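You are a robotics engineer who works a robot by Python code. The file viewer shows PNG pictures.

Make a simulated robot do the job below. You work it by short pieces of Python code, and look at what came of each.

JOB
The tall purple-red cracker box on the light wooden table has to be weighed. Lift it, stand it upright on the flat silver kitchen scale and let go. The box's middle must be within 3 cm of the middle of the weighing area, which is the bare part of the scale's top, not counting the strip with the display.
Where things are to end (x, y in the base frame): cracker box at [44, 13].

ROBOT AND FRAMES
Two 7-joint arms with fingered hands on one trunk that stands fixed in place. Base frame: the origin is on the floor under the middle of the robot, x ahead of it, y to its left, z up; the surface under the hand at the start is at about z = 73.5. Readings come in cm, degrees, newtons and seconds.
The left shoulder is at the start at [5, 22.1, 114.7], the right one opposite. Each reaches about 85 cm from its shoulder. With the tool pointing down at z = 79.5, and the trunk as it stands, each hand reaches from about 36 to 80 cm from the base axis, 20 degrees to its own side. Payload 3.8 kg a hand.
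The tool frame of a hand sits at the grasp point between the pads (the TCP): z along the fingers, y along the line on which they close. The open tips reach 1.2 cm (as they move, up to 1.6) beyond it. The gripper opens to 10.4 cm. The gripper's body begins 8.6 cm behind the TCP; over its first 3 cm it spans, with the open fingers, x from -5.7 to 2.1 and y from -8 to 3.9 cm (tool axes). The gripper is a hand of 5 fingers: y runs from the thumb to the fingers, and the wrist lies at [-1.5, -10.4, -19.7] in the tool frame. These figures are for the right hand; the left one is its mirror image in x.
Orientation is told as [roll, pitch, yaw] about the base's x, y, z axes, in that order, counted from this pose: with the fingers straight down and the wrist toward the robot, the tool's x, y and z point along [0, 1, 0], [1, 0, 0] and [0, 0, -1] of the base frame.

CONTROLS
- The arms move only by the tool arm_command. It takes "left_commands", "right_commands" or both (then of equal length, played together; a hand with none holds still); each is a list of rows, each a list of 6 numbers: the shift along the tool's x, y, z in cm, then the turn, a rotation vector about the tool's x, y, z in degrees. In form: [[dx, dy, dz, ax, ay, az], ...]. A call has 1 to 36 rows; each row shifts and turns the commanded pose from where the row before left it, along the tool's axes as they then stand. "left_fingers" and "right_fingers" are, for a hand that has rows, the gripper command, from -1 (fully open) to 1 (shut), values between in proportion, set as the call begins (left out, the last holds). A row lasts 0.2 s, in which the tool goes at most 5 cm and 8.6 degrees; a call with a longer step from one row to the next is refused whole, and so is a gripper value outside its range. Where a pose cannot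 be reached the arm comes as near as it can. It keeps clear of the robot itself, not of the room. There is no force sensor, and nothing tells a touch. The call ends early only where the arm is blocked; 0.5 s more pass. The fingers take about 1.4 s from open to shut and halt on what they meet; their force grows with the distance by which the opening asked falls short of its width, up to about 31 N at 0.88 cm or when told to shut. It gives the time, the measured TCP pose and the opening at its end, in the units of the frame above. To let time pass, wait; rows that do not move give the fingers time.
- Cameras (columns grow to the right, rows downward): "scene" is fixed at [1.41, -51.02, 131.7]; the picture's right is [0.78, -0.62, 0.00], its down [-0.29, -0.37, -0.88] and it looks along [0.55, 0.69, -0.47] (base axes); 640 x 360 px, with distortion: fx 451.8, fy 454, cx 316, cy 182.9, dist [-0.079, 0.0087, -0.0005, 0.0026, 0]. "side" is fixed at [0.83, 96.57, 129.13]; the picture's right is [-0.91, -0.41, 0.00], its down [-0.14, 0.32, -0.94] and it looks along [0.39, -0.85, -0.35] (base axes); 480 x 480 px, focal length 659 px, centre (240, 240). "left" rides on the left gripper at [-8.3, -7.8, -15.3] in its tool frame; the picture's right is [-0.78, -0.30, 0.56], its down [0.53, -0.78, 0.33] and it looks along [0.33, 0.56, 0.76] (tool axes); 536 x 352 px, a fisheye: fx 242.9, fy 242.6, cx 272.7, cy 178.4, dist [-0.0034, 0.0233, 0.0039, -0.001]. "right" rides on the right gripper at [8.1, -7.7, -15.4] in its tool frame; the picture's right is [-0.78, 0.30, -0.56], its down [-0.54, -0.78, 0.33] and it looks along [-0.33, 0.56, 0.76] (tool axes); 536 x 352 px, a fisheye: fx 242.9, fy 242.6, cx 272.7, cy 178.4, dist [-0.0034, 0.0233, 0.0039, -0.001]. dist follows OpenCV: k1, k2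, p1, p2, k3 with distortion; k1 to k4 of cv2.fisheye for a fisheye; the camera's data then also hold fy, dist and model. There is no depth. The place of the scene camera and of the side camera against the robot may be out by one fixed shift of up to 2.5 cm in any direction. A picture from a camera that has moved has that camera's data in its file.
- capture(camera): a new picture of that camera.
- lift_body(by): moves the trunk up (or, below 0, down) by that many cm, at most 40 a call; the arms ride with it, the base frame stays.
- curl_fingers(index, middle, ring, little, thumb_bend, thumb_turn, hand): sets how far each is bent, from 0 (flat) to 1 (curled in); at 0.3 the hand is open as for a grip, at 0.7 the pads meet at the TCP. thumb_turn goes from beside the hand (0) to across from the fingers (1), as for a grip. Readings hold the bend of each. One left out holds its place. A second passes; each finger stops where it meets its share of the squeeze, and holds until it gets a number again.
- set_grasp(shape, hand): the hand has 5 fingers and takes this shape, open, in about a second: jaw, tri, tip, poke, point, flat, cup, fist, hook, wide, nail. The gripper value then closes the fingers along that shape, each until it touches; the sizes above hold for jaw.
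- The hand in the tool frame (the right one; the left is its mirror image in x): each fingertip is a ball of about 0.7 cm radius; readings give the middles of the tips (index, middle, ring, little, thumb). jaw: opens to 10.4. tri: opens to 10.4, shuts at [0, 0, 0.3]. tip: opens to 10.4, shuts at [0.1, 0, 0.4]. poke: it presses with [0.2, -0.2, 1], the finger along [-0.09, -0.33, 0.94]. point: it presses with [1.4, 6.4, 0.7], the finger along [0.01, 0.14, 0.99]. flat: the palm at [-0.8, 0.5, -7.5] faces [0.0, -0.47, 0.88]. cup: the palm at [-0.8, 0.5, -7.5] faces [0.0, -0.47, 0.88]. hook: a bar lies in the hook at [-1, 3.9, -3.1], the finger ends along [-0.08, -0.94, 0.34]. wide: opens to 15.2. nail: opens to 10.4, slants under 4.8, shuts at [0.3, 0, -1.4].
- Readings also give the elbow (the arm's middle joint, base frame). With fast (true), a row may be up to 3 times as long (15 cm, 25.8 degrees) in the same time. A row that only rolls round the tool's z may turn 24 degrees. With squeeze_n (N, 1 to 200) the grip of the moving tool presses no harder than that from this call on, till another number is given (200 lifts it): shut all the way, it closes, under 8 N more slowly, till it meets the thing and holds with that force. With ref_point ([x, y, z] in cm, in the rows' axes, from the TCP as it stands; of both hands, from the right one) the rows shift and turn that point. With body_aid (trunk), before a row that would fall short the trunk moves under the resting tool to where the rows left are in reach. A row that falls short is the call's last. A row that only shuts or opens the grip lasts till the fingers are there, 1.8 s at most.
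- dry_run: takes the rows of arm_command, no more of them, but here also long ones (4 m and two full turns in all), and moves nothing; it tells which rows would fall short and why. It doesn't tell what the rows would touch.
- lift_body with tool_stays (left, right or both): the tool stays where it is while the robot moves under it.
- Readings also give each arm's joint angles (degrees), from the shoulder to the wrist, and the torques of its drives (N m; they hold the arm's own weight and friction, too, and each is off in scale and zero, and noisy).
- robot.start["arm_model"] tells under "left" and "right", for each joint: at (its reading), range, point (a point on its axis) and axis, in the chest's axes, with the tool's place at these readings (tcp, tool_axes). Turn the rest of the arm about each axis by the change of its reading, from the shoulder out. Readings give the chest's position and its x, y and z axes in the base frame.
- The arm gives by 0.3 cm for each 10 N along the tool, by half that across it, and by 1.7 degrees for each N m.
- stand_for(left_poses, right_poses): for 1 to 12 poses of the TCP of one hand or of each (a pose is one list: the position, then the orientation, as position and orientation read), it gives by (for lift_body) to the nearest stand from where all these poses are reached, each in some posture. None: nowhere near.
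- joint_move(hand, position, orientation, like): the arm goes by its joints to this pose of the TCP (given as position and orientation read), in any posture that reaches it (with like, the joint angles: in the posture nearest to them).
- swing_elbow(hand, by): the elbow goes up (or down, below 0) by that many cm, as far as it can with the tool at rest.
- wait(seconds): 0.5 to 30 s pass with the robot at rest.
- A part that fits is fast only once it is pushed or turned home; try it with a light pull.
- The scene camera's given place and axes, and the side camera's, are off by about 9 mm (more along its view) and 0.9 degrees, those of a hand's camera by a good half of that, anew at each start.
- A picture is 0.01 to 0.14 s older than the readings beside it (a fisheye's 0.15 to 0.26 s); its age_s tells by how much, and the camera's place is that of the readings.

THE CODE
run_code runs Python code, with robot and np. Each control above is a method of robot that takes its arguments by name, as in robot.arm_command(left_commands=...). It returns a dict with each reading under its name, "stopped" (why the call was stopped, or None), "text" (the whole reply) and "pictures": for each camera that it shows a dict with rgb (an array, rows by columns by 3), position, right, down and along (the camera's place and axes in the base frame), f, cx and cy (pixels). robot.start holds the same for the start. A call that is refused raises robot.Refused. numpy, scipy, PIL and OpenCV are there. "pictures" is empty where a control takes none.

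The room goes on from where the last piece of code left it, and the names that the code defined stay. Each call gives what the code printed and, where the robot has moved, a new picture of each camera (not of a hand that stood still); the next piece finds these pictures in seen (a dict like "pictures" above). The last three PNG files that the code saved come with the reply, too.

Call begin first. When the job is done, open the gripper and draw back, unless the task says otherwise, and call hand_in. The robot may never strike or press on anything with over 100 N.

Request:
begin()

```text
The code runs in /workdir/runs/start0.
time: 0.0
left_position: [53.46, 26.4, 98.82]
left_orientation: [0.0, 0.0, 0.0]
left_finger_gap: 10.37
left_shape: jaw
left_bend: [0.3, 0.3, 0.3, 0.3, 0.3, 0.97]
left_fingertips: [[-0.66, 5.84, 0.3], [1.14, 5.88, 0.34], [2.82, 5.97, 0.02], [4.31, 5.7, -1.94], [0.06, -5.88, 0.23]]
left_joint angles: [41.8, 32.1, -7.7, 114.6, 32.2, -103.7, 19.5]
left_joint torques: [12.51, 4.62, 4.61, 3.44, -0.3, 0.8, 0.02]
left_elbow: [21.33, 37.29, 95.69]
right_position: [53.43, -25.02, 99.04]
right_orientation: [0.1, 0.0, 0.0]
right_finger_gap: 10.36
right_shape: jaw
right_bend: [0.3, 0.3, 0.3, 0.3, 0.3, 0.97]
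right_fingertips: [[0.58, 5.77, 0.36], [-1.1, 5.93, 0.41], [-2.75, 5.88, -0.01], [-4.24, 5.69, -1.87], [-0.05, -5.91, 0.21]]
right_joint angles: [48.9, 46.9, -22.4, 115.0, 44.5, -95.3, 33.1]
right_joint torques: [12.66, 4.73, 6.1, 2.32, -0.36, 0.82, 0.08]
right_elbow: [20.53, -42.67, 100.55]
trunk travel left (down, up): [-22.5, 23.1]
chest position: [1.17, 0.01, 115.32]
chest axes: [[0.99, 0.0, -0.1411], [0.0, 1.0, 0.0], [0.1411, 0.0, 0.99]]
at 0 s; pictures: scene, right, left, side
```

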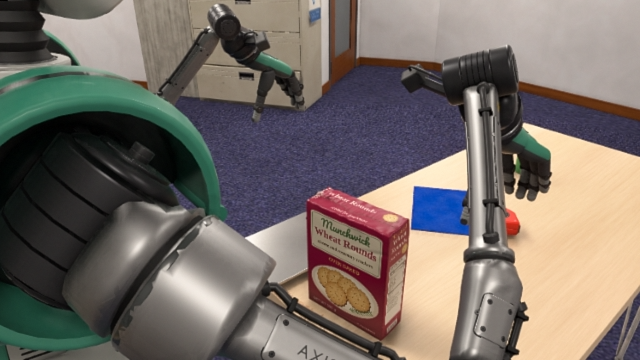

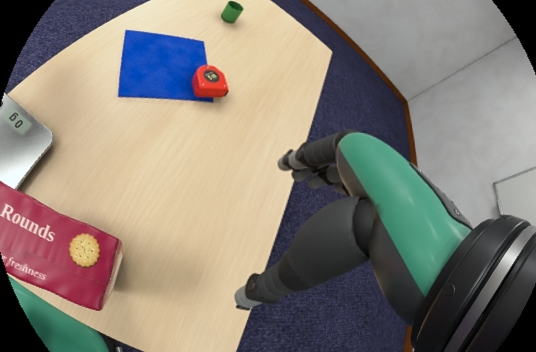

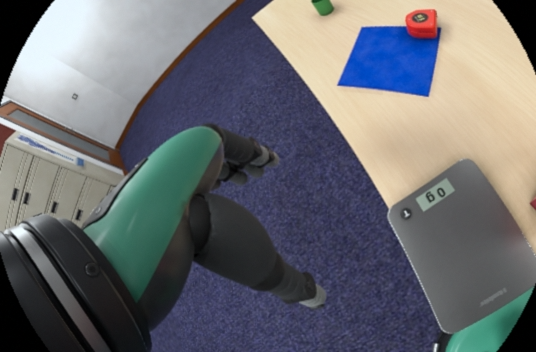

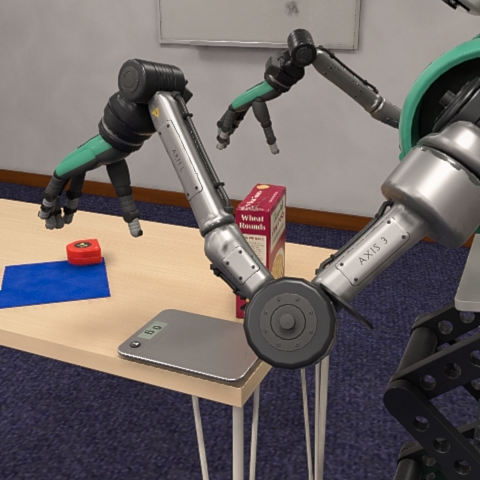

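```python
import cv2, json
from PIL import Image
from scipy.spatial.transform import Rotation as Rot
S=robot.start
print(S.keys())
for k,p in S['pictures'].items():
    print(k,{a:(b if a!='rgb' else b.shape) for a,b in p.items()})
print(S['arm_model'])
def save(p,name,s=2,crop=None):
    im=p['rgb'] if isinstance(p,dict) else p
    if crop: im=im[crop[1]:crop[3],crop[0]:crop[2]]
    Image.fromarray(cv2.resize(np.asarray(im),None,fx=s,fy=s,interpolation=cv2.INTER_CUBIC)).save(name)
P0=S['pictures']
save(P0['scene'],'a.png',4,(230,160,470,360))
save(P0['side'],'b.png',4,(100,170,350,420))
save(P0['left'],'c.png',4,(336,130,536,352))
```

```text
dict_keys(['stopped', 'text', 'time', 'left_position', 'left_orientation', 'left_finger_gap', 'left_shape', 'left_bend', 'left_fingertips', 'left_joint angles', 'left_joint torques', 'left_elbow', 'right_position', 'right_orientation', 'right_finger_gap', 'right_shape', 'right_bend', 'right_fingertips', 'right_joint angles', 'right_joint torques', 'right_elbow', 'trunk travel left (down, up)', 'chest position', 'chest axes', 'pictures', 'arm_model'])
scene {'position': array([  1.41, -51.02, 131.7 ]), 'right': array([ 0.7834, -0.6216,  0.    ]), 'down': array([-0.2903, -0.3659, -0.8842]), 'along': array([ 0.5496,  0.6927, -0.4671]), 'f': 451.8, 'cx': 316.0, 'cy': 182.9, 'fy': 454.0, 'dist': array([-0.079 ,  0.0087, -0.0005,  0.0026,  0.    ]), 'model': 'radial', 'age_s': 0.032, 'rgb': (360, 640, 3)}
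right {'position': array([ 45.73, -16.77, 114.25]), 'right': array([ 0.2969, -0.7755,  0.5572]), 'down': array([-0.7764, -0.5358, -0.3319]), 'along': array([ 0.5558, -0.3341, -0.7612]), 'f': 242.9, 'cx': 272.7, 'cy': 178.4, 'fy': 242.6, 'dist': array([-0.0034,  0.0233,  0.0039, -0.001 ]), 'model': 'fisheye', 'age_s': 0.223, 'rgb': (352, 536, 3)}
left {'position': array([ 45.64,  18.14, 114.06]), 'right': array([-0.2963, -0.7764, -0.5563]), 'down': array([-0.7768,  0.5347, -0.3326]), 'along': array([ 0.5557,  0.3336, -0.7616]), 'f': 242.9, 'cx': 272.7, 'cy': 178.4, 'fy': 242.6, 'dist': array([-0.0034,  0.0233,  0.0039, -0.001 ]), 'model': 'fisheye', 'age_s': 0.157, 'rgb': (352, 536, 3)}
side {'position': array([  0.83,  96.57, 129.13]), 'right': array([-0.9106, -0.4134,  0.    ]), 'down': array([-0.1437,  0.3165, -0.9377]), 'along': array([ 0.3876, -0.8538, -0.3476]), 'f': 659.4, 'cx': 240.0, 'cy': 240.0, 'age_s': 0.025, 'rgb': (480, 480, 3)}
{'left': {'at': [41.84, 32.08, -7.71, 114.61, 32.21, -103.67, 19.52], 'range': [[-66.0, 170.0], [-23.0, 147.0], [-147.0, 147.0], [2.0, 144.0], [-164.0, 164.0], [-115.0, 115.0], [-172.0, 172.0]], 'point': [[3.97, 15.21, 0.02], [3.97, 22.11, 0.02], [8.92, 26.76, -5.51], [22.8, 37.28, -16.61], [30.31, 35.17, -9.0], [40.99, 27.93, 9.2], [44.89, 27.93, 5.31]], 'axis': [[0.0, -1.0, 0.0], [0.7449, 0.0, 0.6672], [-0.5653, -0.5311, 0.6311], [0.2512, -0.8396, -0.4816], [-0.4788, 0.3246, -0.8157], [-0.2358, -0.9425, -0.2367], [-0.7085, 0.0, 0.7057]], 'slides': [False, False, False, False, False, False, False], 'tcp': [54.12, 26.43, -8.86], 'tool_axes': [[0.0, 1.0, 0.0], [0.99, 0.0, 0.1411], [0.1411, 0.0, -0.99]]}, 'right': {'at': [48.91, 46.86, -22.41, 114.97, 44.55, -95.3, 33.12], 'range': [[-66.0, 170.0], [-23.0, 147.0], [-147.0, 147.0], [2.0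, 144.0], [-164.0, 164.0], [-115.0, 115.0], [-172.0, 172.0]], 'point': [[3.97, -15.21, 0.02], [3.97, -22.11, 0.02], [8.48, -28.5, -3.91], [21.44, -42.65, -11.58], [29.33, -38.57, -5.26], [41.0, -26.43, 9.37], [44.9, -26.43, 5.49]], 'axis': [[0.0, -1.0, 0.0], [-0.657, 0.0, -0.7539], [0.5155, -0.7297, -0.4493], [-0.2581, -0.6322, 0.7306], [0.5232, 0.5443, 0.6558], [0.3858, -0.8374, 0.3872], [0.7083, -0.0001, -0.706]], 'slides': [False, False, False, False, False, False, False], 'tcp': [54.12, -24.93, -8.69], 'tool_axes': [[-0.0002, 1.0, -0.0003], [0.99, 0.0002, 0.1408], [0.1408, -0.0003, -0.99]]}}
at 0 s; pictures: a.png, b.png, c.png
```

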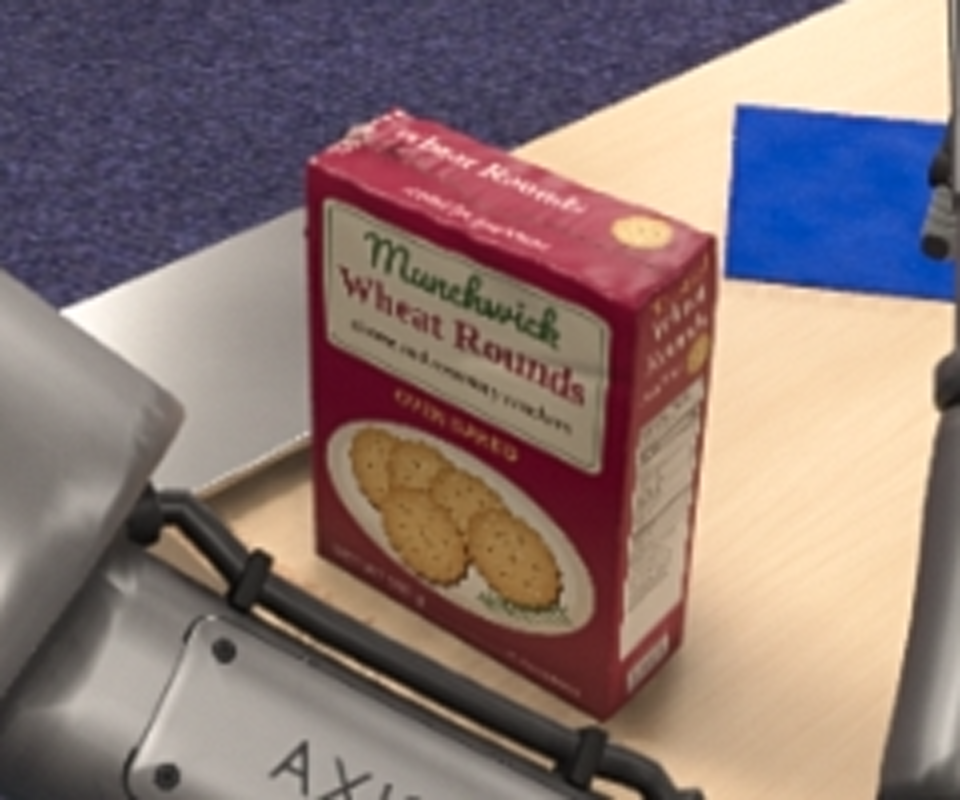

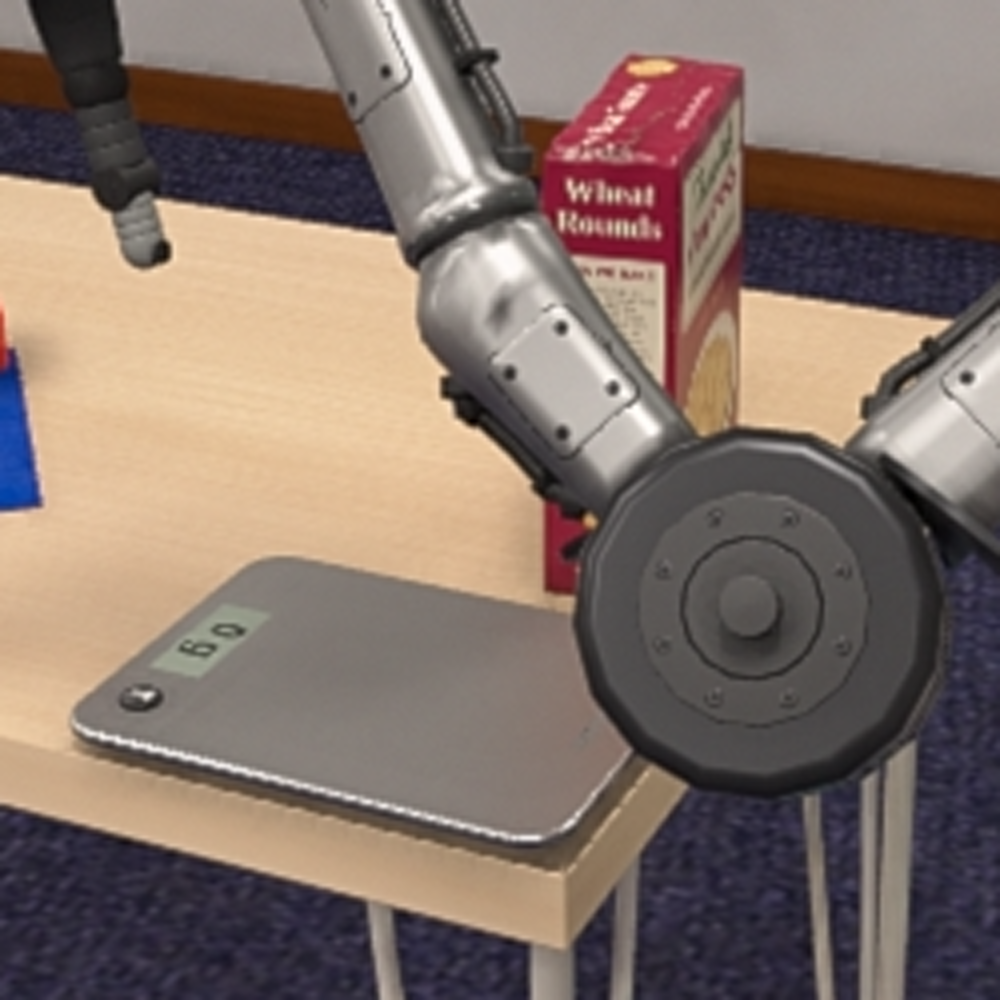

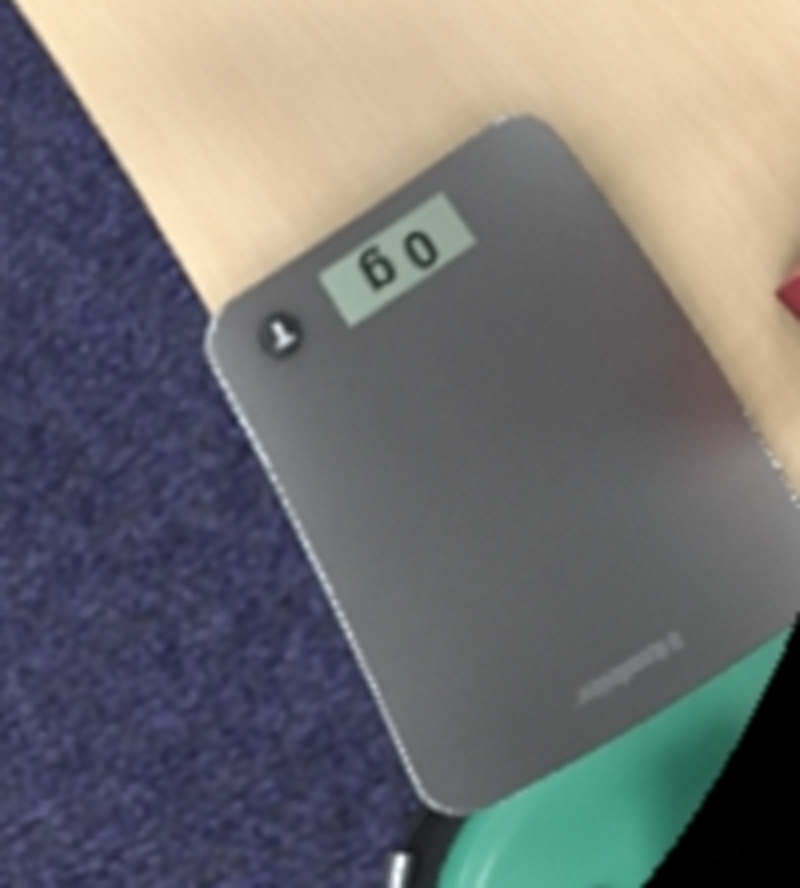

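```python
def ray(p,u,v):
    K=np.array([[p['f'],0,p['cx']],[0,p.get('fy',p['f']),p['cy']],[0,0,1.]])
    pt=np.array([[[u,v]]],float)
    m=p.get('model')
    if m=='fisheye':
        xd=(u-p['cx'])/p['f']; yd=(v-p['cy'])/p['fy']; td=np.hypot(xd,yd); t=td; k=p['dist']
        for i in range(30):
            t=td/(1+k[0]*t**2+k[1]*t**4+k[2]*t**6+k[3]*t**8)
        c=np.array([xd/td*np.sin(t),yd/td*np.sin(t),np.cos(t)])
    else:
        n=cv2.undistortPoints(pt,K,np.array(p['dist']) if m else None)[0,0]; c=np.array([n[0],n[1],1])
    d=c[0]*np.array(p['right'])+c[1]*np.array(p['down'])+c[2]*np.array(p['along'])
    return np.array(p['position'],float),d/np.linalg.norm(d)
def proj(p,X):
    d=np.array(X,float)-p['position']; c=np.array([d@p['right'],d@p['down'],d@p['along']])
    m=p.get('model')
    if m=='fisheye':
        r=np.hypot(c[0],c[1]); t=np.arctan2(r,c[2]); k=p['dist']; td=t*(1+k[0]*t**2+k[1]*t**4+k[2]*t**6+k[3]*t**8)
        return np.array([p['cx']+p['f']*td*c[0]/r,p['cy']+p['fy']*td*c[1]/r])
    K=np.array([[p['f'],0,p['cx']],[0,p.get('fy',p['f']),p['cy']],[0,0,1.]])
    return cv2.projectPoints(c[None],np.zeros(3),np.zeros(3),K,np.array(p['dist']) if m else None)[0][0,0]
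def onz(p,u,v,z):
    o,d=ray(p,u,v); return o+d*(z-o[2])/d[2]
def tri(*obs):
    A=np.zeros((3,3));b=np.zeros(3);R=[]
    for p,u,v in obs:
        o,d=ray(p,u,v); M=np.eye(3)-np.outer(d,d); A+=M;b+=M@o;R.append((o,M))
    X=np.linalg.solve(A,b); return X.round(2),[round(float(np.linalg.norm(M@(X-o))),2) for o,M in R]
np.set_printoptions(precision=2,suppress=True)
sc=lambda x,y:(P0['scene'],230+x/4-.375,160+y/4-.375)
sd=lambda x,y:(P0['side'],100+x/4-.375,170+y/4-.375)
lf=lambda x,y:(P0['left'],336+x/4-.375,130+y/4-.375)
print('top near left',tri(sc(308,162),sd(680,166)))
print('top far left',tri(sc(397,110),sd(545,155)))
print('top near right',tri(sc(640,310),sd(745,66),(P0['right'],101,309)))
print('top far right',tri(sc(716,237),sd(630,55),(P0['right'],122,240)))
print('bottom', onz(*sc(607,718),73.5),onz(*sc(317,553),73.5),onz(*sc(682,645),73.5),onz(*sd(546,592),73.5),onz(*lf(778,293),73.5))
print('button',tri(sd(140,696),lf(280,335)))
for a,b in [((253,610),(476,240)),((213,605),(444,191)),((148,668),(318,272)),((197,677),(350,327))]:
    print('disp',tri(sd(*a),lf(*b)))
for z in (75,75.5,76):
  print(z,[onz(*lf(*a),z) for a in [(200,325),(530,100),(440,830),(800,620),(280,335),(476,240),(350,327)]])
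save(P0['right'],'a.png',3,(0,0,350,352))
```

```text
top near left (array([39.49, -0.71, 95.39]), [0.13, 0.13])
top far left (array([45.13,  0.43, 95.42]), [0.17, 0.17])
top near right (array([ 42.29, -16.38,  95.43]), [0.16, 0.3, 0.24])
top far right (array([ 47.58, -15.33,  95.66]), [0.24, 0.44, 0.47])
bottom [ 43.7  -15.36  73.5 ] [40.34  0.22 73.5 ] [ 49.29 -14.47  73.5 ] [46.51 -2.32 73.5 ] [44.07 -2.42 73.5 ]
button (array([54.79, 16.78, 75.79]), [1.04, 1.04])
disp (array([53.83,  8.59, 76.22]), [1.44, 1.44])
disp (array([56.18,  8.29, 75.74]), [1.33, 1.33])
disp (array([56.16, 14.15, 75.46]), [1.01, 1.01])
disp (array([53.58, 14.3 , 75.76]), [1.07, 1.07])
75 [array([56.14, 18.84, 75.  ]), array([56.16,  2.04, 75.  ]), array([34.18, 19.1 , 75.  ]), array([33.97,  4.16, 75.  ]), array([54.03, 16.25, 75.  ]), array([52.83,  7.51, 75.  ]), array([52.78, 13.69, 75.  ])]
75.5 [array([56.01, 18.83, 75.5 ]), array([56.02,  2.24, 75.5 ]), array([34.32, 19.08, 75.5 ]), array([34.12,  4.34, 75.5 ]), array([53.93, 16.27, 75.5 ]), array([52.74,  7.65, 75.5 ]), array([52.69, 13.75, 75.5 ])]
76 [array([55.88, 18.82, 76.  ]), array([55.89,  2.45, 76.  ]), array([34.47, 19.07, 76.  ]), array([34.27,  4.52, 76.  ]), array([53.82, 16.29, 76.  ]), array([52.65,  7.78, 76.  ]), array([52.6, 13.8, 76. ])]
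at 0 s; pictures: a.png
```

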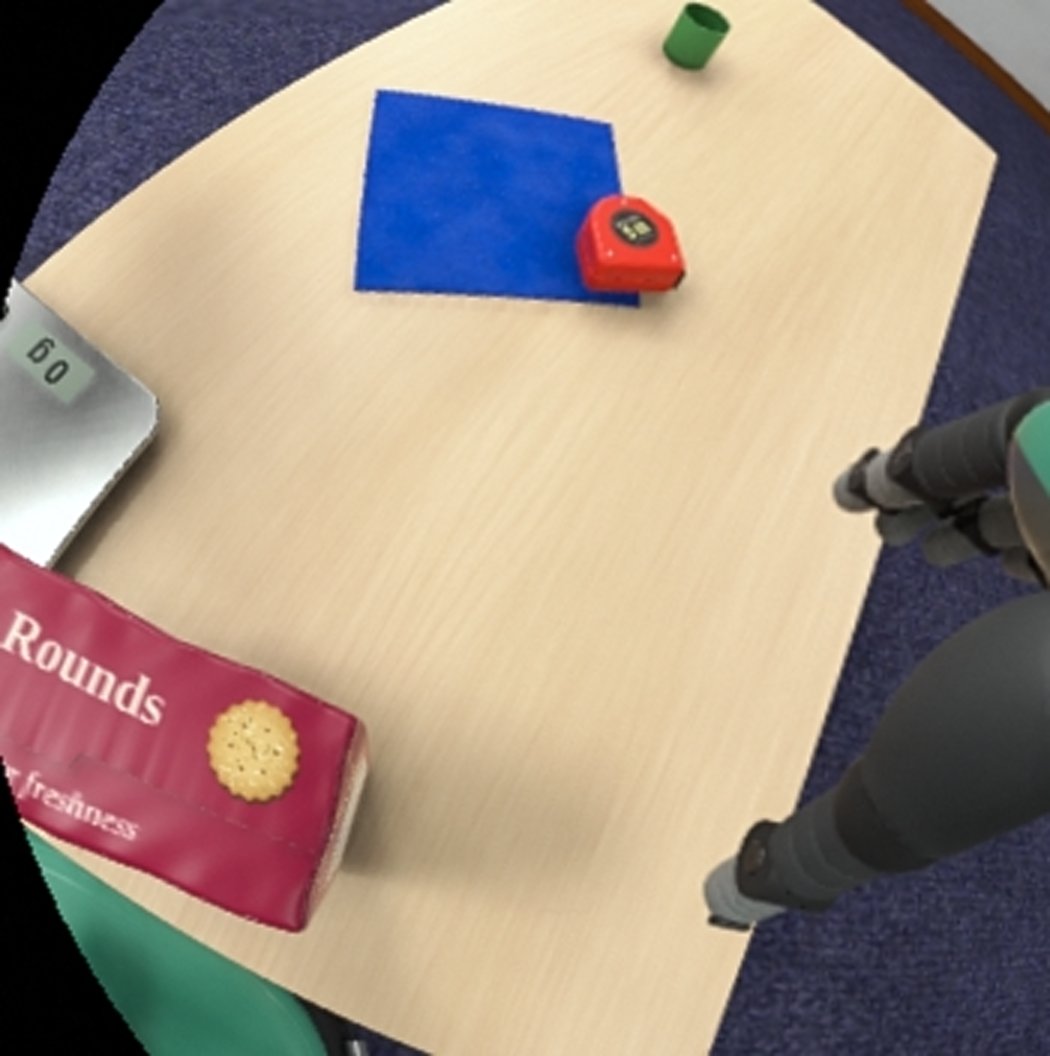

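```python
R0=np.array([[0,1,0],[1,0,0],[0,0,-1.]]).T
def Rm(o): return Rot.from_euler('xyz',o,degrees=True).as_matrix()@R0
last=dict(S)
def upd(r):
    global last
    last={**last,**r}
    if r.get('stopped'): print('STOPPED',r['stopped'])
    return r
def show(h):
    print(h,last[h+'_position'],last[h+'_orientation'],'gap',last[h+'_finger_gap'],'elbow',last[h+'_elbow'],'j',last[h+'_joint angles'])
def rows_to(h,pos,ori=None,step=2.5,astep=5,frm=None):
    p0=np.array(last[h+'_position'] if frm is None else frm[0],float); Ra=Rm(last[h+'_orientation'] if frm is None else frm[1])
    Rb=Ra if ori is None else Rm(ori); p1=np.array(pos,float)
    rv=Rot.from_matrix(Ra.T@Rb).as_rotvec()
    n=max(1,int(np.ceil(max(np.linalg.norm(p1-p0)/step,np.degrees(np.linalg.norm(rv))/astep))))
    rows=[];R=Ra
    for i in range(n):
        rows.append([float(x) for x in list(R.T@((p1-p0)/n))+list(np.degrees(rv/n))]); R=R@Rot.from_rotvec(rv/n).as_matrix()
    return rows
def go(h,pos,ori=None,step=2.5,astep=5,**kw):
    r=upd(robot.arm_command(**{h+'_commands':rows_to(h,pos,ori,step,astep)},**kw)); show(h); return r
def dry(h,pos,ori=None):
    print(robot.dry_run(**{h+'_commands':rows_to(h,pos,ori,4,8)})['text'])
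r=upd(robot.lift_body(by=12)); print(r['text'])
print(robot.stand_for(right_poses=[[43.6,-8,104,0,0,10],[43.6,-8,91.5,0,0,10],[44,13,98,0,0,10],[44,13,93,0,0,10],[44,13,106,0,0,10]])['text'])
print(robot.stand_for(left_poses=[[43.6,-8,104,0,0,10],[43.6,-8,91.5,0,0,10],[44,13,98,0,0,10],[44,13,93,0,0,10],[44,13,106,0,0,10]])['text'])
```

```text
time: 2.0
left_position: [53.38, 26.47, 110.68]
left_orientation: [0.2, 0.1, 0.0]
left_finger_gap: 10.37
left_shape: jaw
left_bend: [0.3, 0.3, 0.3, 0.3, 0.3, 0.97]
left_fingertips: [[-0.66, 5.84, 0.3], [1.14, 5.88, 0.34], [2.82, 5.97, 0.02], [4.31, 5.7, -1.94], [0.06, -5.88, 0.23]]
left_joint angles: [39.6, 31.9, -11.6, 107.4, 31.7, -99.6, 18.8]
left_joint torques: [13.64, 4.85, 4.74, 4.2, -0.32, 0.72, 0.03]
left_elbow: [19.83, 37.31, 109.35]
right_position: [53.48, -24.96, 110.87]
right_orientation: [-0.3, 0.1, -0.1]
right_finger_gap: 10.36
right_shape: jaw
right_bend: [0.3, 0.3, 0.3, 0.3, 0.3, 0.97]
right_fingertips: [[0.58, 5.77, 0.36], [-1.1, 5.93, 0.41], [-2.75, 5.88, -0.01], [-4.24, 5.69, -1.87], [-0.05, -5.91, 0.21]]
right_joint angles: [44.3, 40.4, -22.0, 107.9, 39.2, -95.0, 27.9]
right_joint torques: [14.29, 5.05, 6.03, 3.5, -0.22, 0.76, 0.09]
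right_elbow: [19.48, -40.11, 112.29]
trunk travel left (down, up): [-34.5, 11.1]
chest position: [-1.95, 0.06, 127.39]
chest axes: [[0.9994, 0.0, -0.0346], [0.0, 1.0, 0.0], [0.0346, 0.0, 0.9994]]
by: 0.0
by: 0.0
at 2 s; pictures: scene, right, left, side
```

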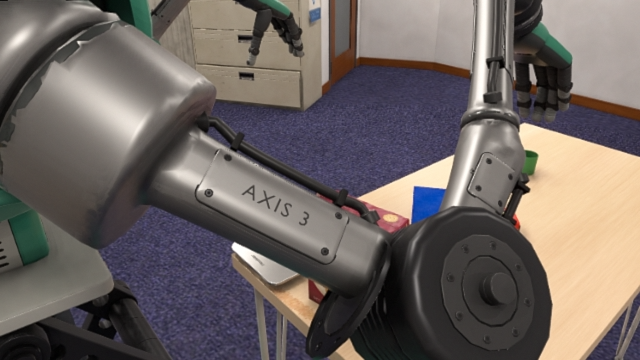

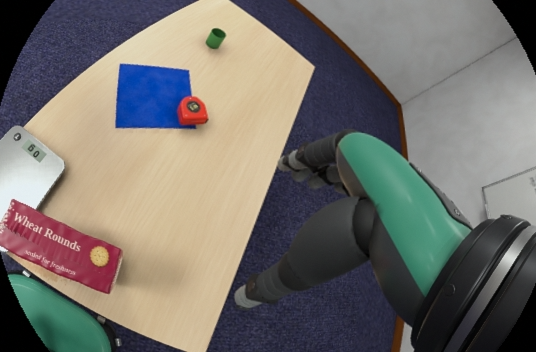

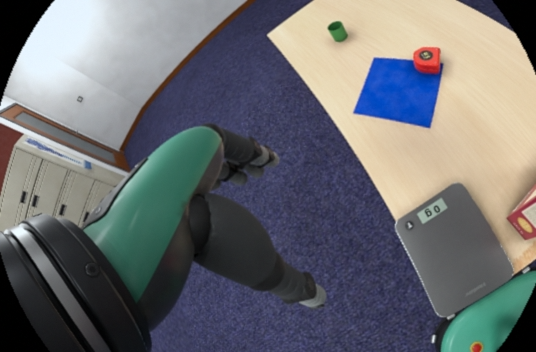

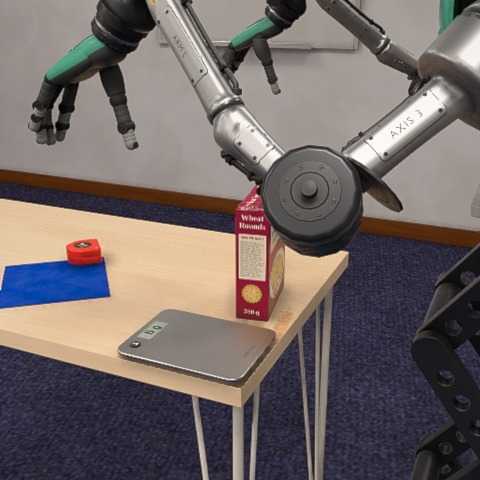

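```python
P1=dict(seen)
save(P1['right'],'a.png',5,(0,110,180,310))
save(P1['left'],'b.png',5,(376,160,536,340))
save(P1['side'],'c.png',4,(100,170,350,420))
```

```text
at 2 s; pictures: a.png, b.png, c.png
```

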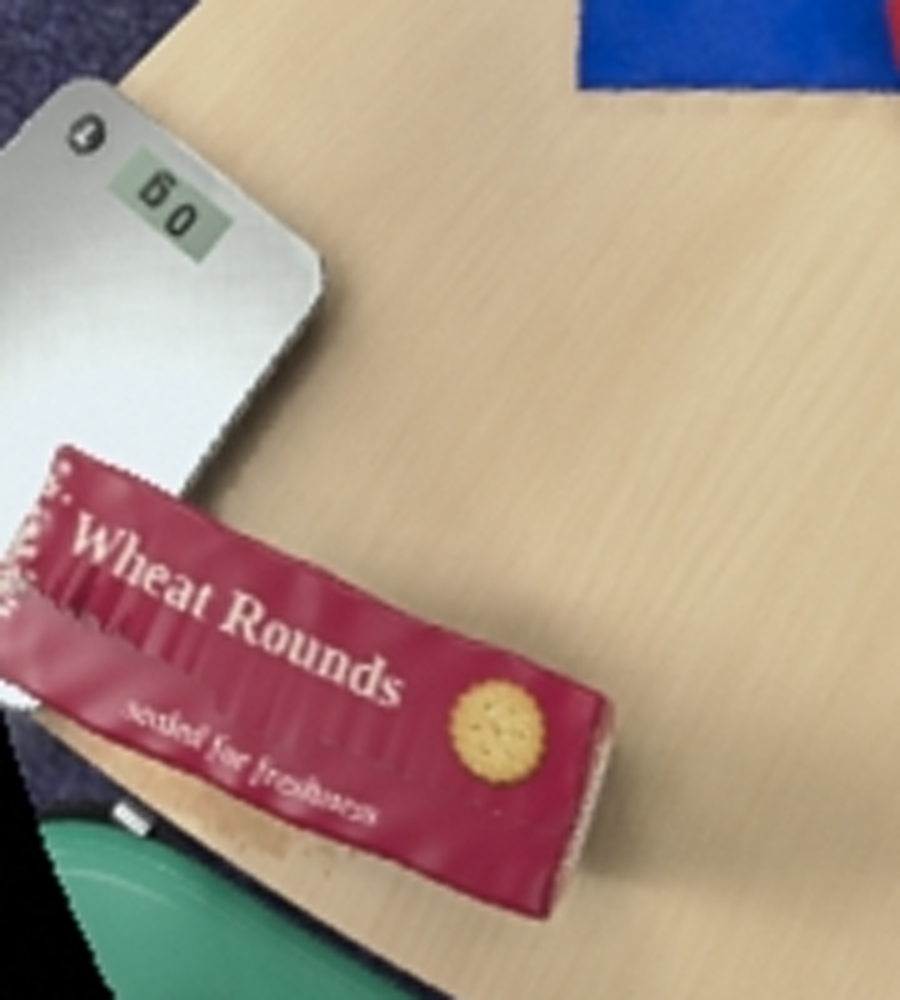

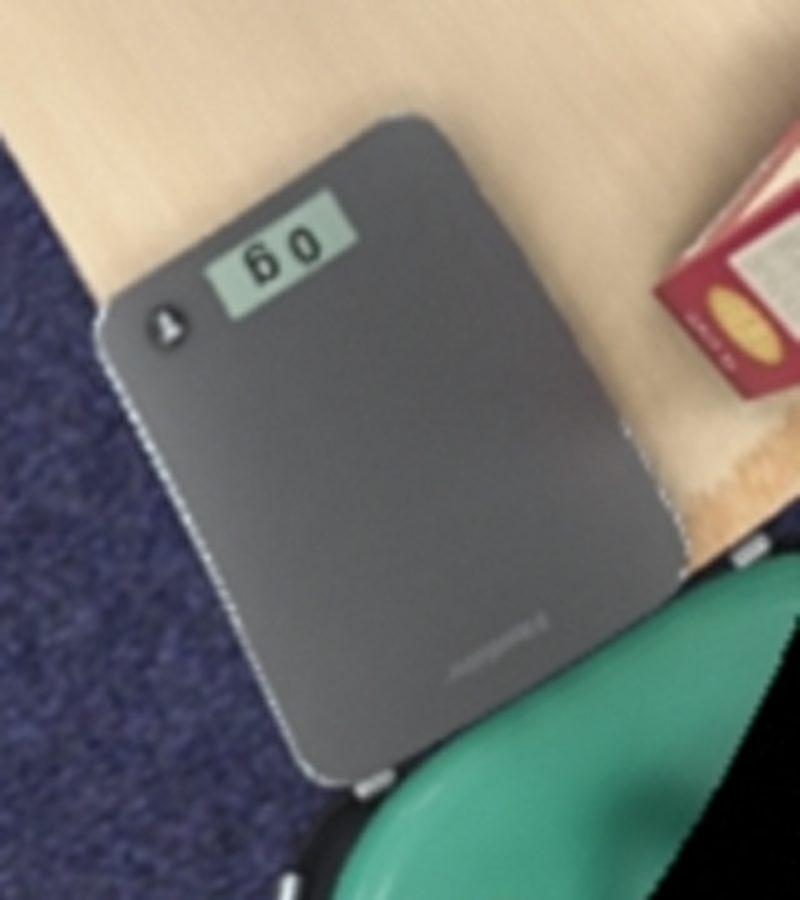

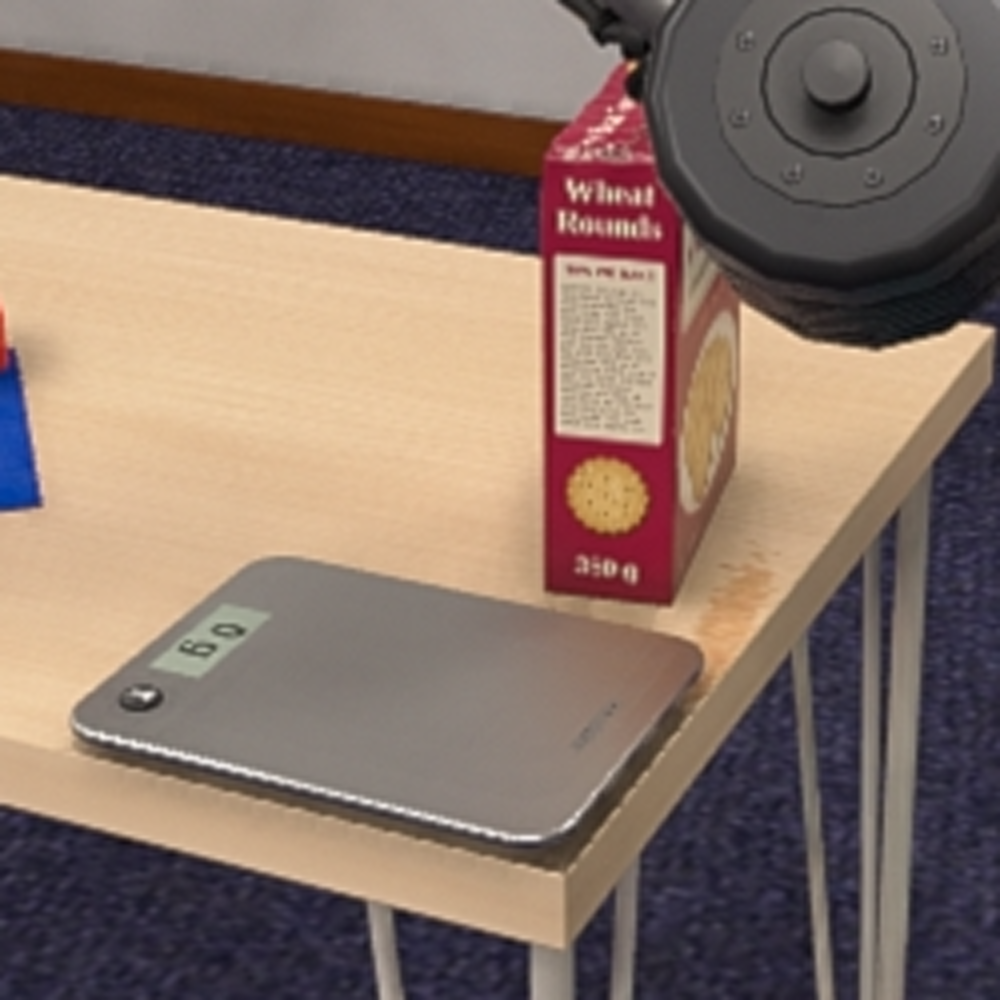

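```python
from scipy.optimize import least_squares
def mk(P,cam,x0,y0,s):
    return lambda x,y:(cam,P[cam],x0+(x+.5)/s-.5,y0+(y+.5)/s-.5)
sc=mk(P0,'scene',230,160,4); sd=mk(P0,'side',100,170,4); l0=mk(P0,'left',336,130,4); r0=mk(P0,'right',0,0,3)
r1=mk(P1,'right',0,110,5); l1=mk(P1,'left',376,160,5)
L0=mk(P0,'left',0,0,1);L1=mk(P1,'left',0,0,1);R1=mk(P1,'right',0,0,1);SD=mk(P1,'side',0,0,1);SC=mk(P0,'scene',0,0,1)
OBS={
'btn':[sd(140,696),l0(280,335),l1(167,327),r1(87,134)],
'dNR':[sd(272,613),l0(476,240),l1(359,238),r1(201,264),r0(68,405)],
'dFR':[sd(217,603),l0(444,191),l1(330,187),r1(236,219),r0(96,376)],
'dFL':[sd(148,668),l0(318,272),l1(204,268),r1(143,146)],
'dNL':[sd(200,678),l0(350,327),l1(234,321),r1(108,189)],
'tNL':[sc(308,162),sd(680,166)],
'tFL':[sc(397,110),sd(545,155),r1(62,445)],
'tNR':[sc(640,310),sd(745,66),r0(302,930),r1(547,918)],
'tFR':[sc(716,237),sd(630,55),r0(362,718),r1(608,697)],
'cr':[sc(643,232),sd(652,68),r0(254,750),r1(498,732)],
'bFL':[sd(546,592),l0(778,293),l1(655,290)],
'bNL':[sd(671,603),l1(748,400),sc(317,553)],
'bNR':[sc(607,718),sd(737,472)],
'c1':[sc(727,277),r0(355,290),r1(579,90),L0(429,96),L1(430,127),sd(42,506)],
'c2':[sc(736,105),r0(377,90),R1(119.5,64),L0(337.5,85),L1(353.5,112.5)],
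'c3':[r0(611,124),R1(189.5,70),L0(361,27),L1(373,57.5),SD(5,266)],
}
def adj(p,e):
    A=np.array([p['right'],p['down'],p['along']]).T
    B=A@Rot.from_rotvec(np.radians(e[3:])).as_matrix()
    q=dict(p); q['position']=p['position']+A@e[:3]; q['right'],q['down'],q['along']=B.T; return q
CAMS=['scene','side','left','right']
def bundle(OBS,extra=None):
    names=list(OBS); X0=[tri(*[o[1:] for o in OBS[n]])[0] for n in names]
    def f(x,verbose=False):
        E={c:x[6*i:6*i+6].copy() for i,c in enumerate(CAMS)}; sh=x[24:27]; X=dict(zip(names,x[27:].reshape(-1,3))); r=[]
        for n in names:
            for c,p,u,v in OBS[n]:
                q=adj(p,E[c])
                if c in('scene','side'): q['position']=q['position']+sh
                d=proj(q,X[n])-[u,v]; r+=list(d/0.6)
                if verbose and np.linalg.norm(d)>1.2: print(n,c,d)
        for c in CAMS:
            s=1 if c in('scene','side') else .55
            r+=list(E[c][:3]/(.6*s))+list(E[c][3:]/(.55*s))
        r+=list(sh/1.2)
        if extra: r+=extra(X)
        return np.array(r)
    s=least_squares(f,np.r_[np.zeros(27),np.ravel(X0)],loss='soft_l1'); f(s.x,True)
    print('cost',s.cost)
    return {c:s.x[6*i:6*i+6] for i,c in enumerate(CAMS)},s.x[24:27],dict(zip(names,s.x[27:].reshape(-1,3)))
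for n,o in OBS.items():
    hh=[a[1:] for a in o if a[0] in('left','right')]
    print(n,tri(*[a[1:] for a in o]),tri(*hh) if len(hh)>1 else '')
E,sh,X=bundle(OBS); print(E,sh)
for n in X: print(n,X[n])
```

```text
btn (array([54.21, 17.01, 76.49]), [1.37, 0.85, 0.73, 0.54]) (array([53.56, 16.45, 78.15]), [0.21, 0.07, 0.26])
dNR (array([52.96,  8.67, 76.74]), [1.38, 0.82, 0.71, 0.38, 0.12]) (array([52.55,  8.29, 77.74]), [0.22, 0.15, 0.35, 0.24])
dFR (array([55.31,  8.68, 76.71]), [1.7, 0.94, 0.84, 0.45, 0.27]) (array([54.75,  8.22, 77.84]), [0.24, 0.09, 0.43, 0.25])
dFL (array([55.45, 14.54, 76.33]), [1.38, 0.87, 0.71, 0.59]) (array([54.75, 14.04, 78.07]), [0.16, 0.07, 0.18])
dNL (array([53.01, 14.52, 76.38]), [1.31, 0.83, 0.68, 0.47]) (array([52.45, 14.07, 77.88]), [0.2, 0.1, 0.27])
tNL (array([39.49, -0.71, 95.39]), [0.13, 0.13]) 
tFL (array([44.92, -0.02, 95.37]), [0.25, 0.48, 0.51]) 
tNR (array([ 42.16, -16.4 ,  95.47]), [0.09, 0.42, 0.16, 0.24]) (array([ 41.69, -16.47,  93.53]), [0.04, 0.04])
tFR (array([ 47.49, -15.32,  95.69]), [0.18, 0.51, 0.32, 0.23]) (array([ 47.43, -15.38,  93.53]), [0.07, 0.07])
cr (array([ 45.47, -13.43,  95.78]), [0.13, 0.61, 0.34, 0.3]) (array([ 45.16, -13.28,  93.3 ]), [0.01, 0.01])
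bFL (array([44.67, -1.25, 74.82]), [1.27, 0.7, 0.57]) (array([44.21, -0.98, 76.34]), [0.02, 0.02])
bNL (array([39.19, -1.56, 75.3 ]), [0.86, 0.86, 0.18]) 
bNR (array([ 42.58, -16.17,  74.7 ]), [0.2, 0.2]) 
c1 (array([69.74,  1.05, 75.5 ]), [0.65, 0.27, 0.24, 1.09, 0.88, 1.81]) (array([68.8 ,  0.63, 76.53]), [0.11, 0.29, 0.28, 0.05])
c2 (array([83.81, 12.69, 76.82]), [0.54, 0.41, 0.14, 0.34, 0.08]) (array([84.18, 12.74, 76.25]), [0.1, 0.22, 0.19, 0.09])
c3 (array([98.94, -2.31, 74.56]), [0.59, 0.34, 1.17, 0.99, 1.84]) (array([96.71, -2.51, 76.08]), [0.21, 0.29, 0.15, 0.06])
dFR side [ 1.83 -0.01]
bNR side [-1.1  -0.74]
cost 25.995984334593686
{'scene': array([-0.22, -0.32,  0.02, -0.42,  0.17,  0.9 ]), 'side': array([ 0.16,  0.16,  0.93, -0.07,  0.2 , -0.05]), 'left': array([-0.56,  0.18,  0.61, -0.02,  0.09, -0.33]), 'right': array([ 0.75,  0.3 , -0.06, -0.01,  0.32, -0.2 ])} [-0.16 -1.11 -0.3 ]
btn [54.18 16.93 76.18]
dNR [53.05  8.46 76.07]
dFR [55.39  8.45 76.08]
dFL [55.45 14.43 75.95]
dNL [52.99 14.43 75.99]
tNL [38.99 -2.02 94.89]
tFL [44.6  -0.99 94.87]
tNR [ 41.84 -17.38  94.78]
tFR [ 47.34 -16.32  94.98]
cr [ 45.2  -14.36  95.12]
bFL [44.65 -1.26 74.38]
bNL [38.98 -2.11 74.5 ]
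bNR [ 41.9  -17.34  74.23]
c1 [70.24  0.57 74.45]
c2 [85.99 13.2  74.51]
c3 [99.25 -2.69 74.31]
at 2 s; pictures: none, as the robot has not moved
```

```python
dry('right',[43.2,-9.2,104],[0,0,10.5])
dry('left',[53,42,112],[0,0,-35])
```

```text
every row is in reach
right fingertips at the last pose, as now bent (base frame): [[48.8, -7.5, 103.9], [49.2, -9.1, 103.8], [49.5, -10.8, 104.2], [49.6, -12.3, 106.1], [37.4, -10.2, 104.0]]
every row is in reach
left fingertips at the last pose, as now bent (base frame): [[57.5, 38.1, 111.8], [58.5, 39.5, 111.7], [59.6, 40.8, 112.1], [60.2, 42.2, 114.0], [48.2, 45.3, 111.9]]
at 2 s; pictures: scene, side
```

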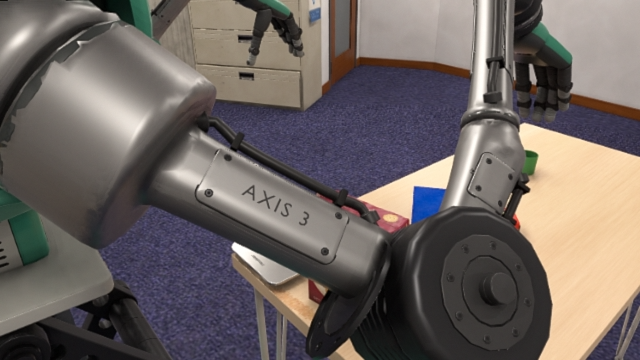

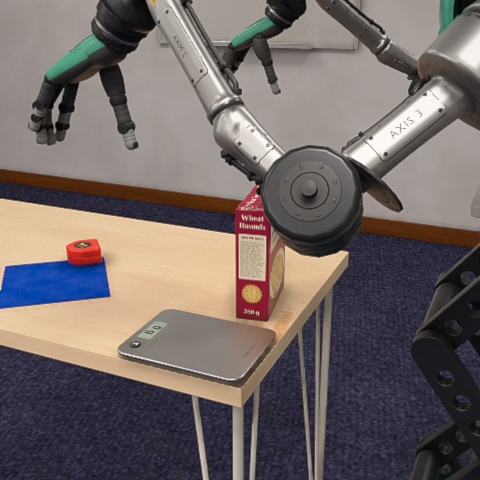

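```python
dry('left',[55,40,110],[0,0,-55])
go('left',[55,40,110],[0,0,-55],step=3,astep=6)
go('right',[46,-12,108],[0,0,10.5])
go('right',[43.2,-9.2,104],[0,0,10.5],step=1.5)
```

```text
every row is in reach
left fingertips at the last pose, as now bent (base frame): [[57.9, 34.8, 109.8], [59.3, 35.7, 109.7], [60.8, 36.6, 110.1], [61.9, 37.7, 112.0], [51.7, 44.8, 109.9]]
left [55.13, 40.02, 109.91] [0.1, -0.1, -55.2] gap 10.37 elbow [21.44, 41.12, 116.0] j [54.5, 40.8, -6.1, 65.1, 68.1, -101.0, -56.2]
right [45.89, -12.11, 108.16] [0.3, 0.2, 10.6] gap 10.36 elbow [19.37, -36.94, 108.91] j [40.0, 33.1, -31.8, 123.4, 34.5, -99.5, 36.2]
right [43.35, -9.03, 103.94] [-0.2, -0.2, 10.6] gap 10.36 elbow [17.99, -36.37, 107.01] j [34.5, 32.4, -37.7, 127.4, 26.9, -97.2, 40.8]
at 8 s; pictures: scene, right, left, side
```

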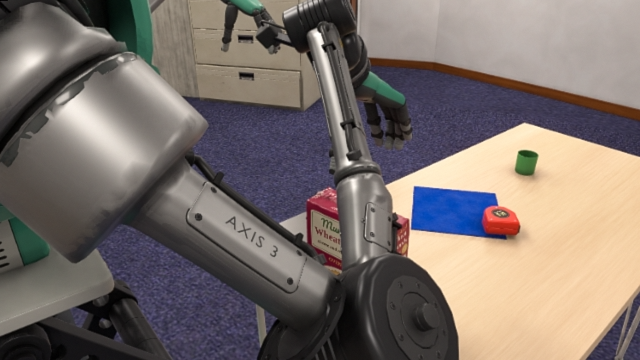

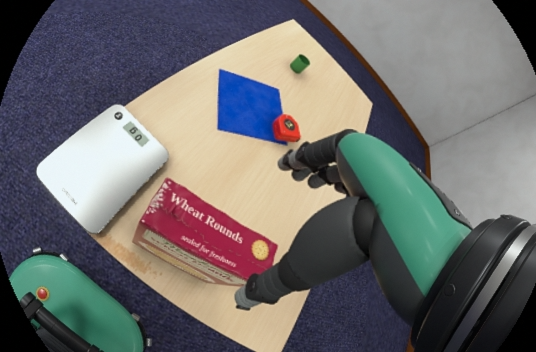

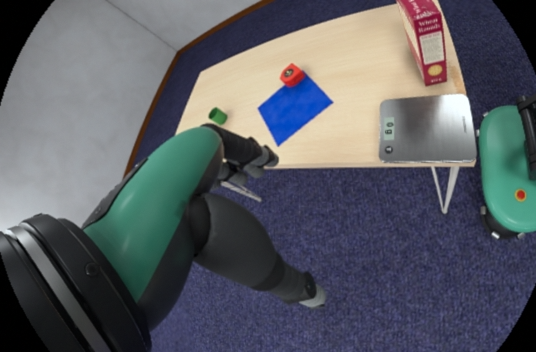

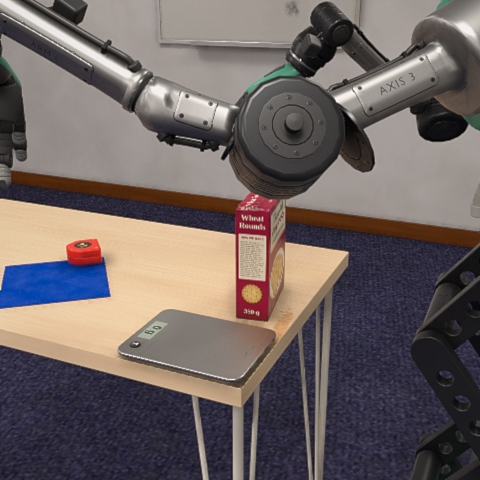

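```python
P2=dict(seen)
save(P2['right'],'a.png',4,(30,90,310,320))
save(P2['left'],'b.png',5,(320,0,500,180))
r=upd(robot.swing_elbow(hand='left',by=8)); show('left')
```

```text
left [55.09, 39.93, 110.12] [0.2, -0.1, -55.0] gap 10.37 elbow [17.96, 46.34, 123.57] j [72.7, 60.6, -54.8, 65.0, 103.6, -80.4, -54.6]
at 9 s; pictures: scene, side, a.png, b.png
```

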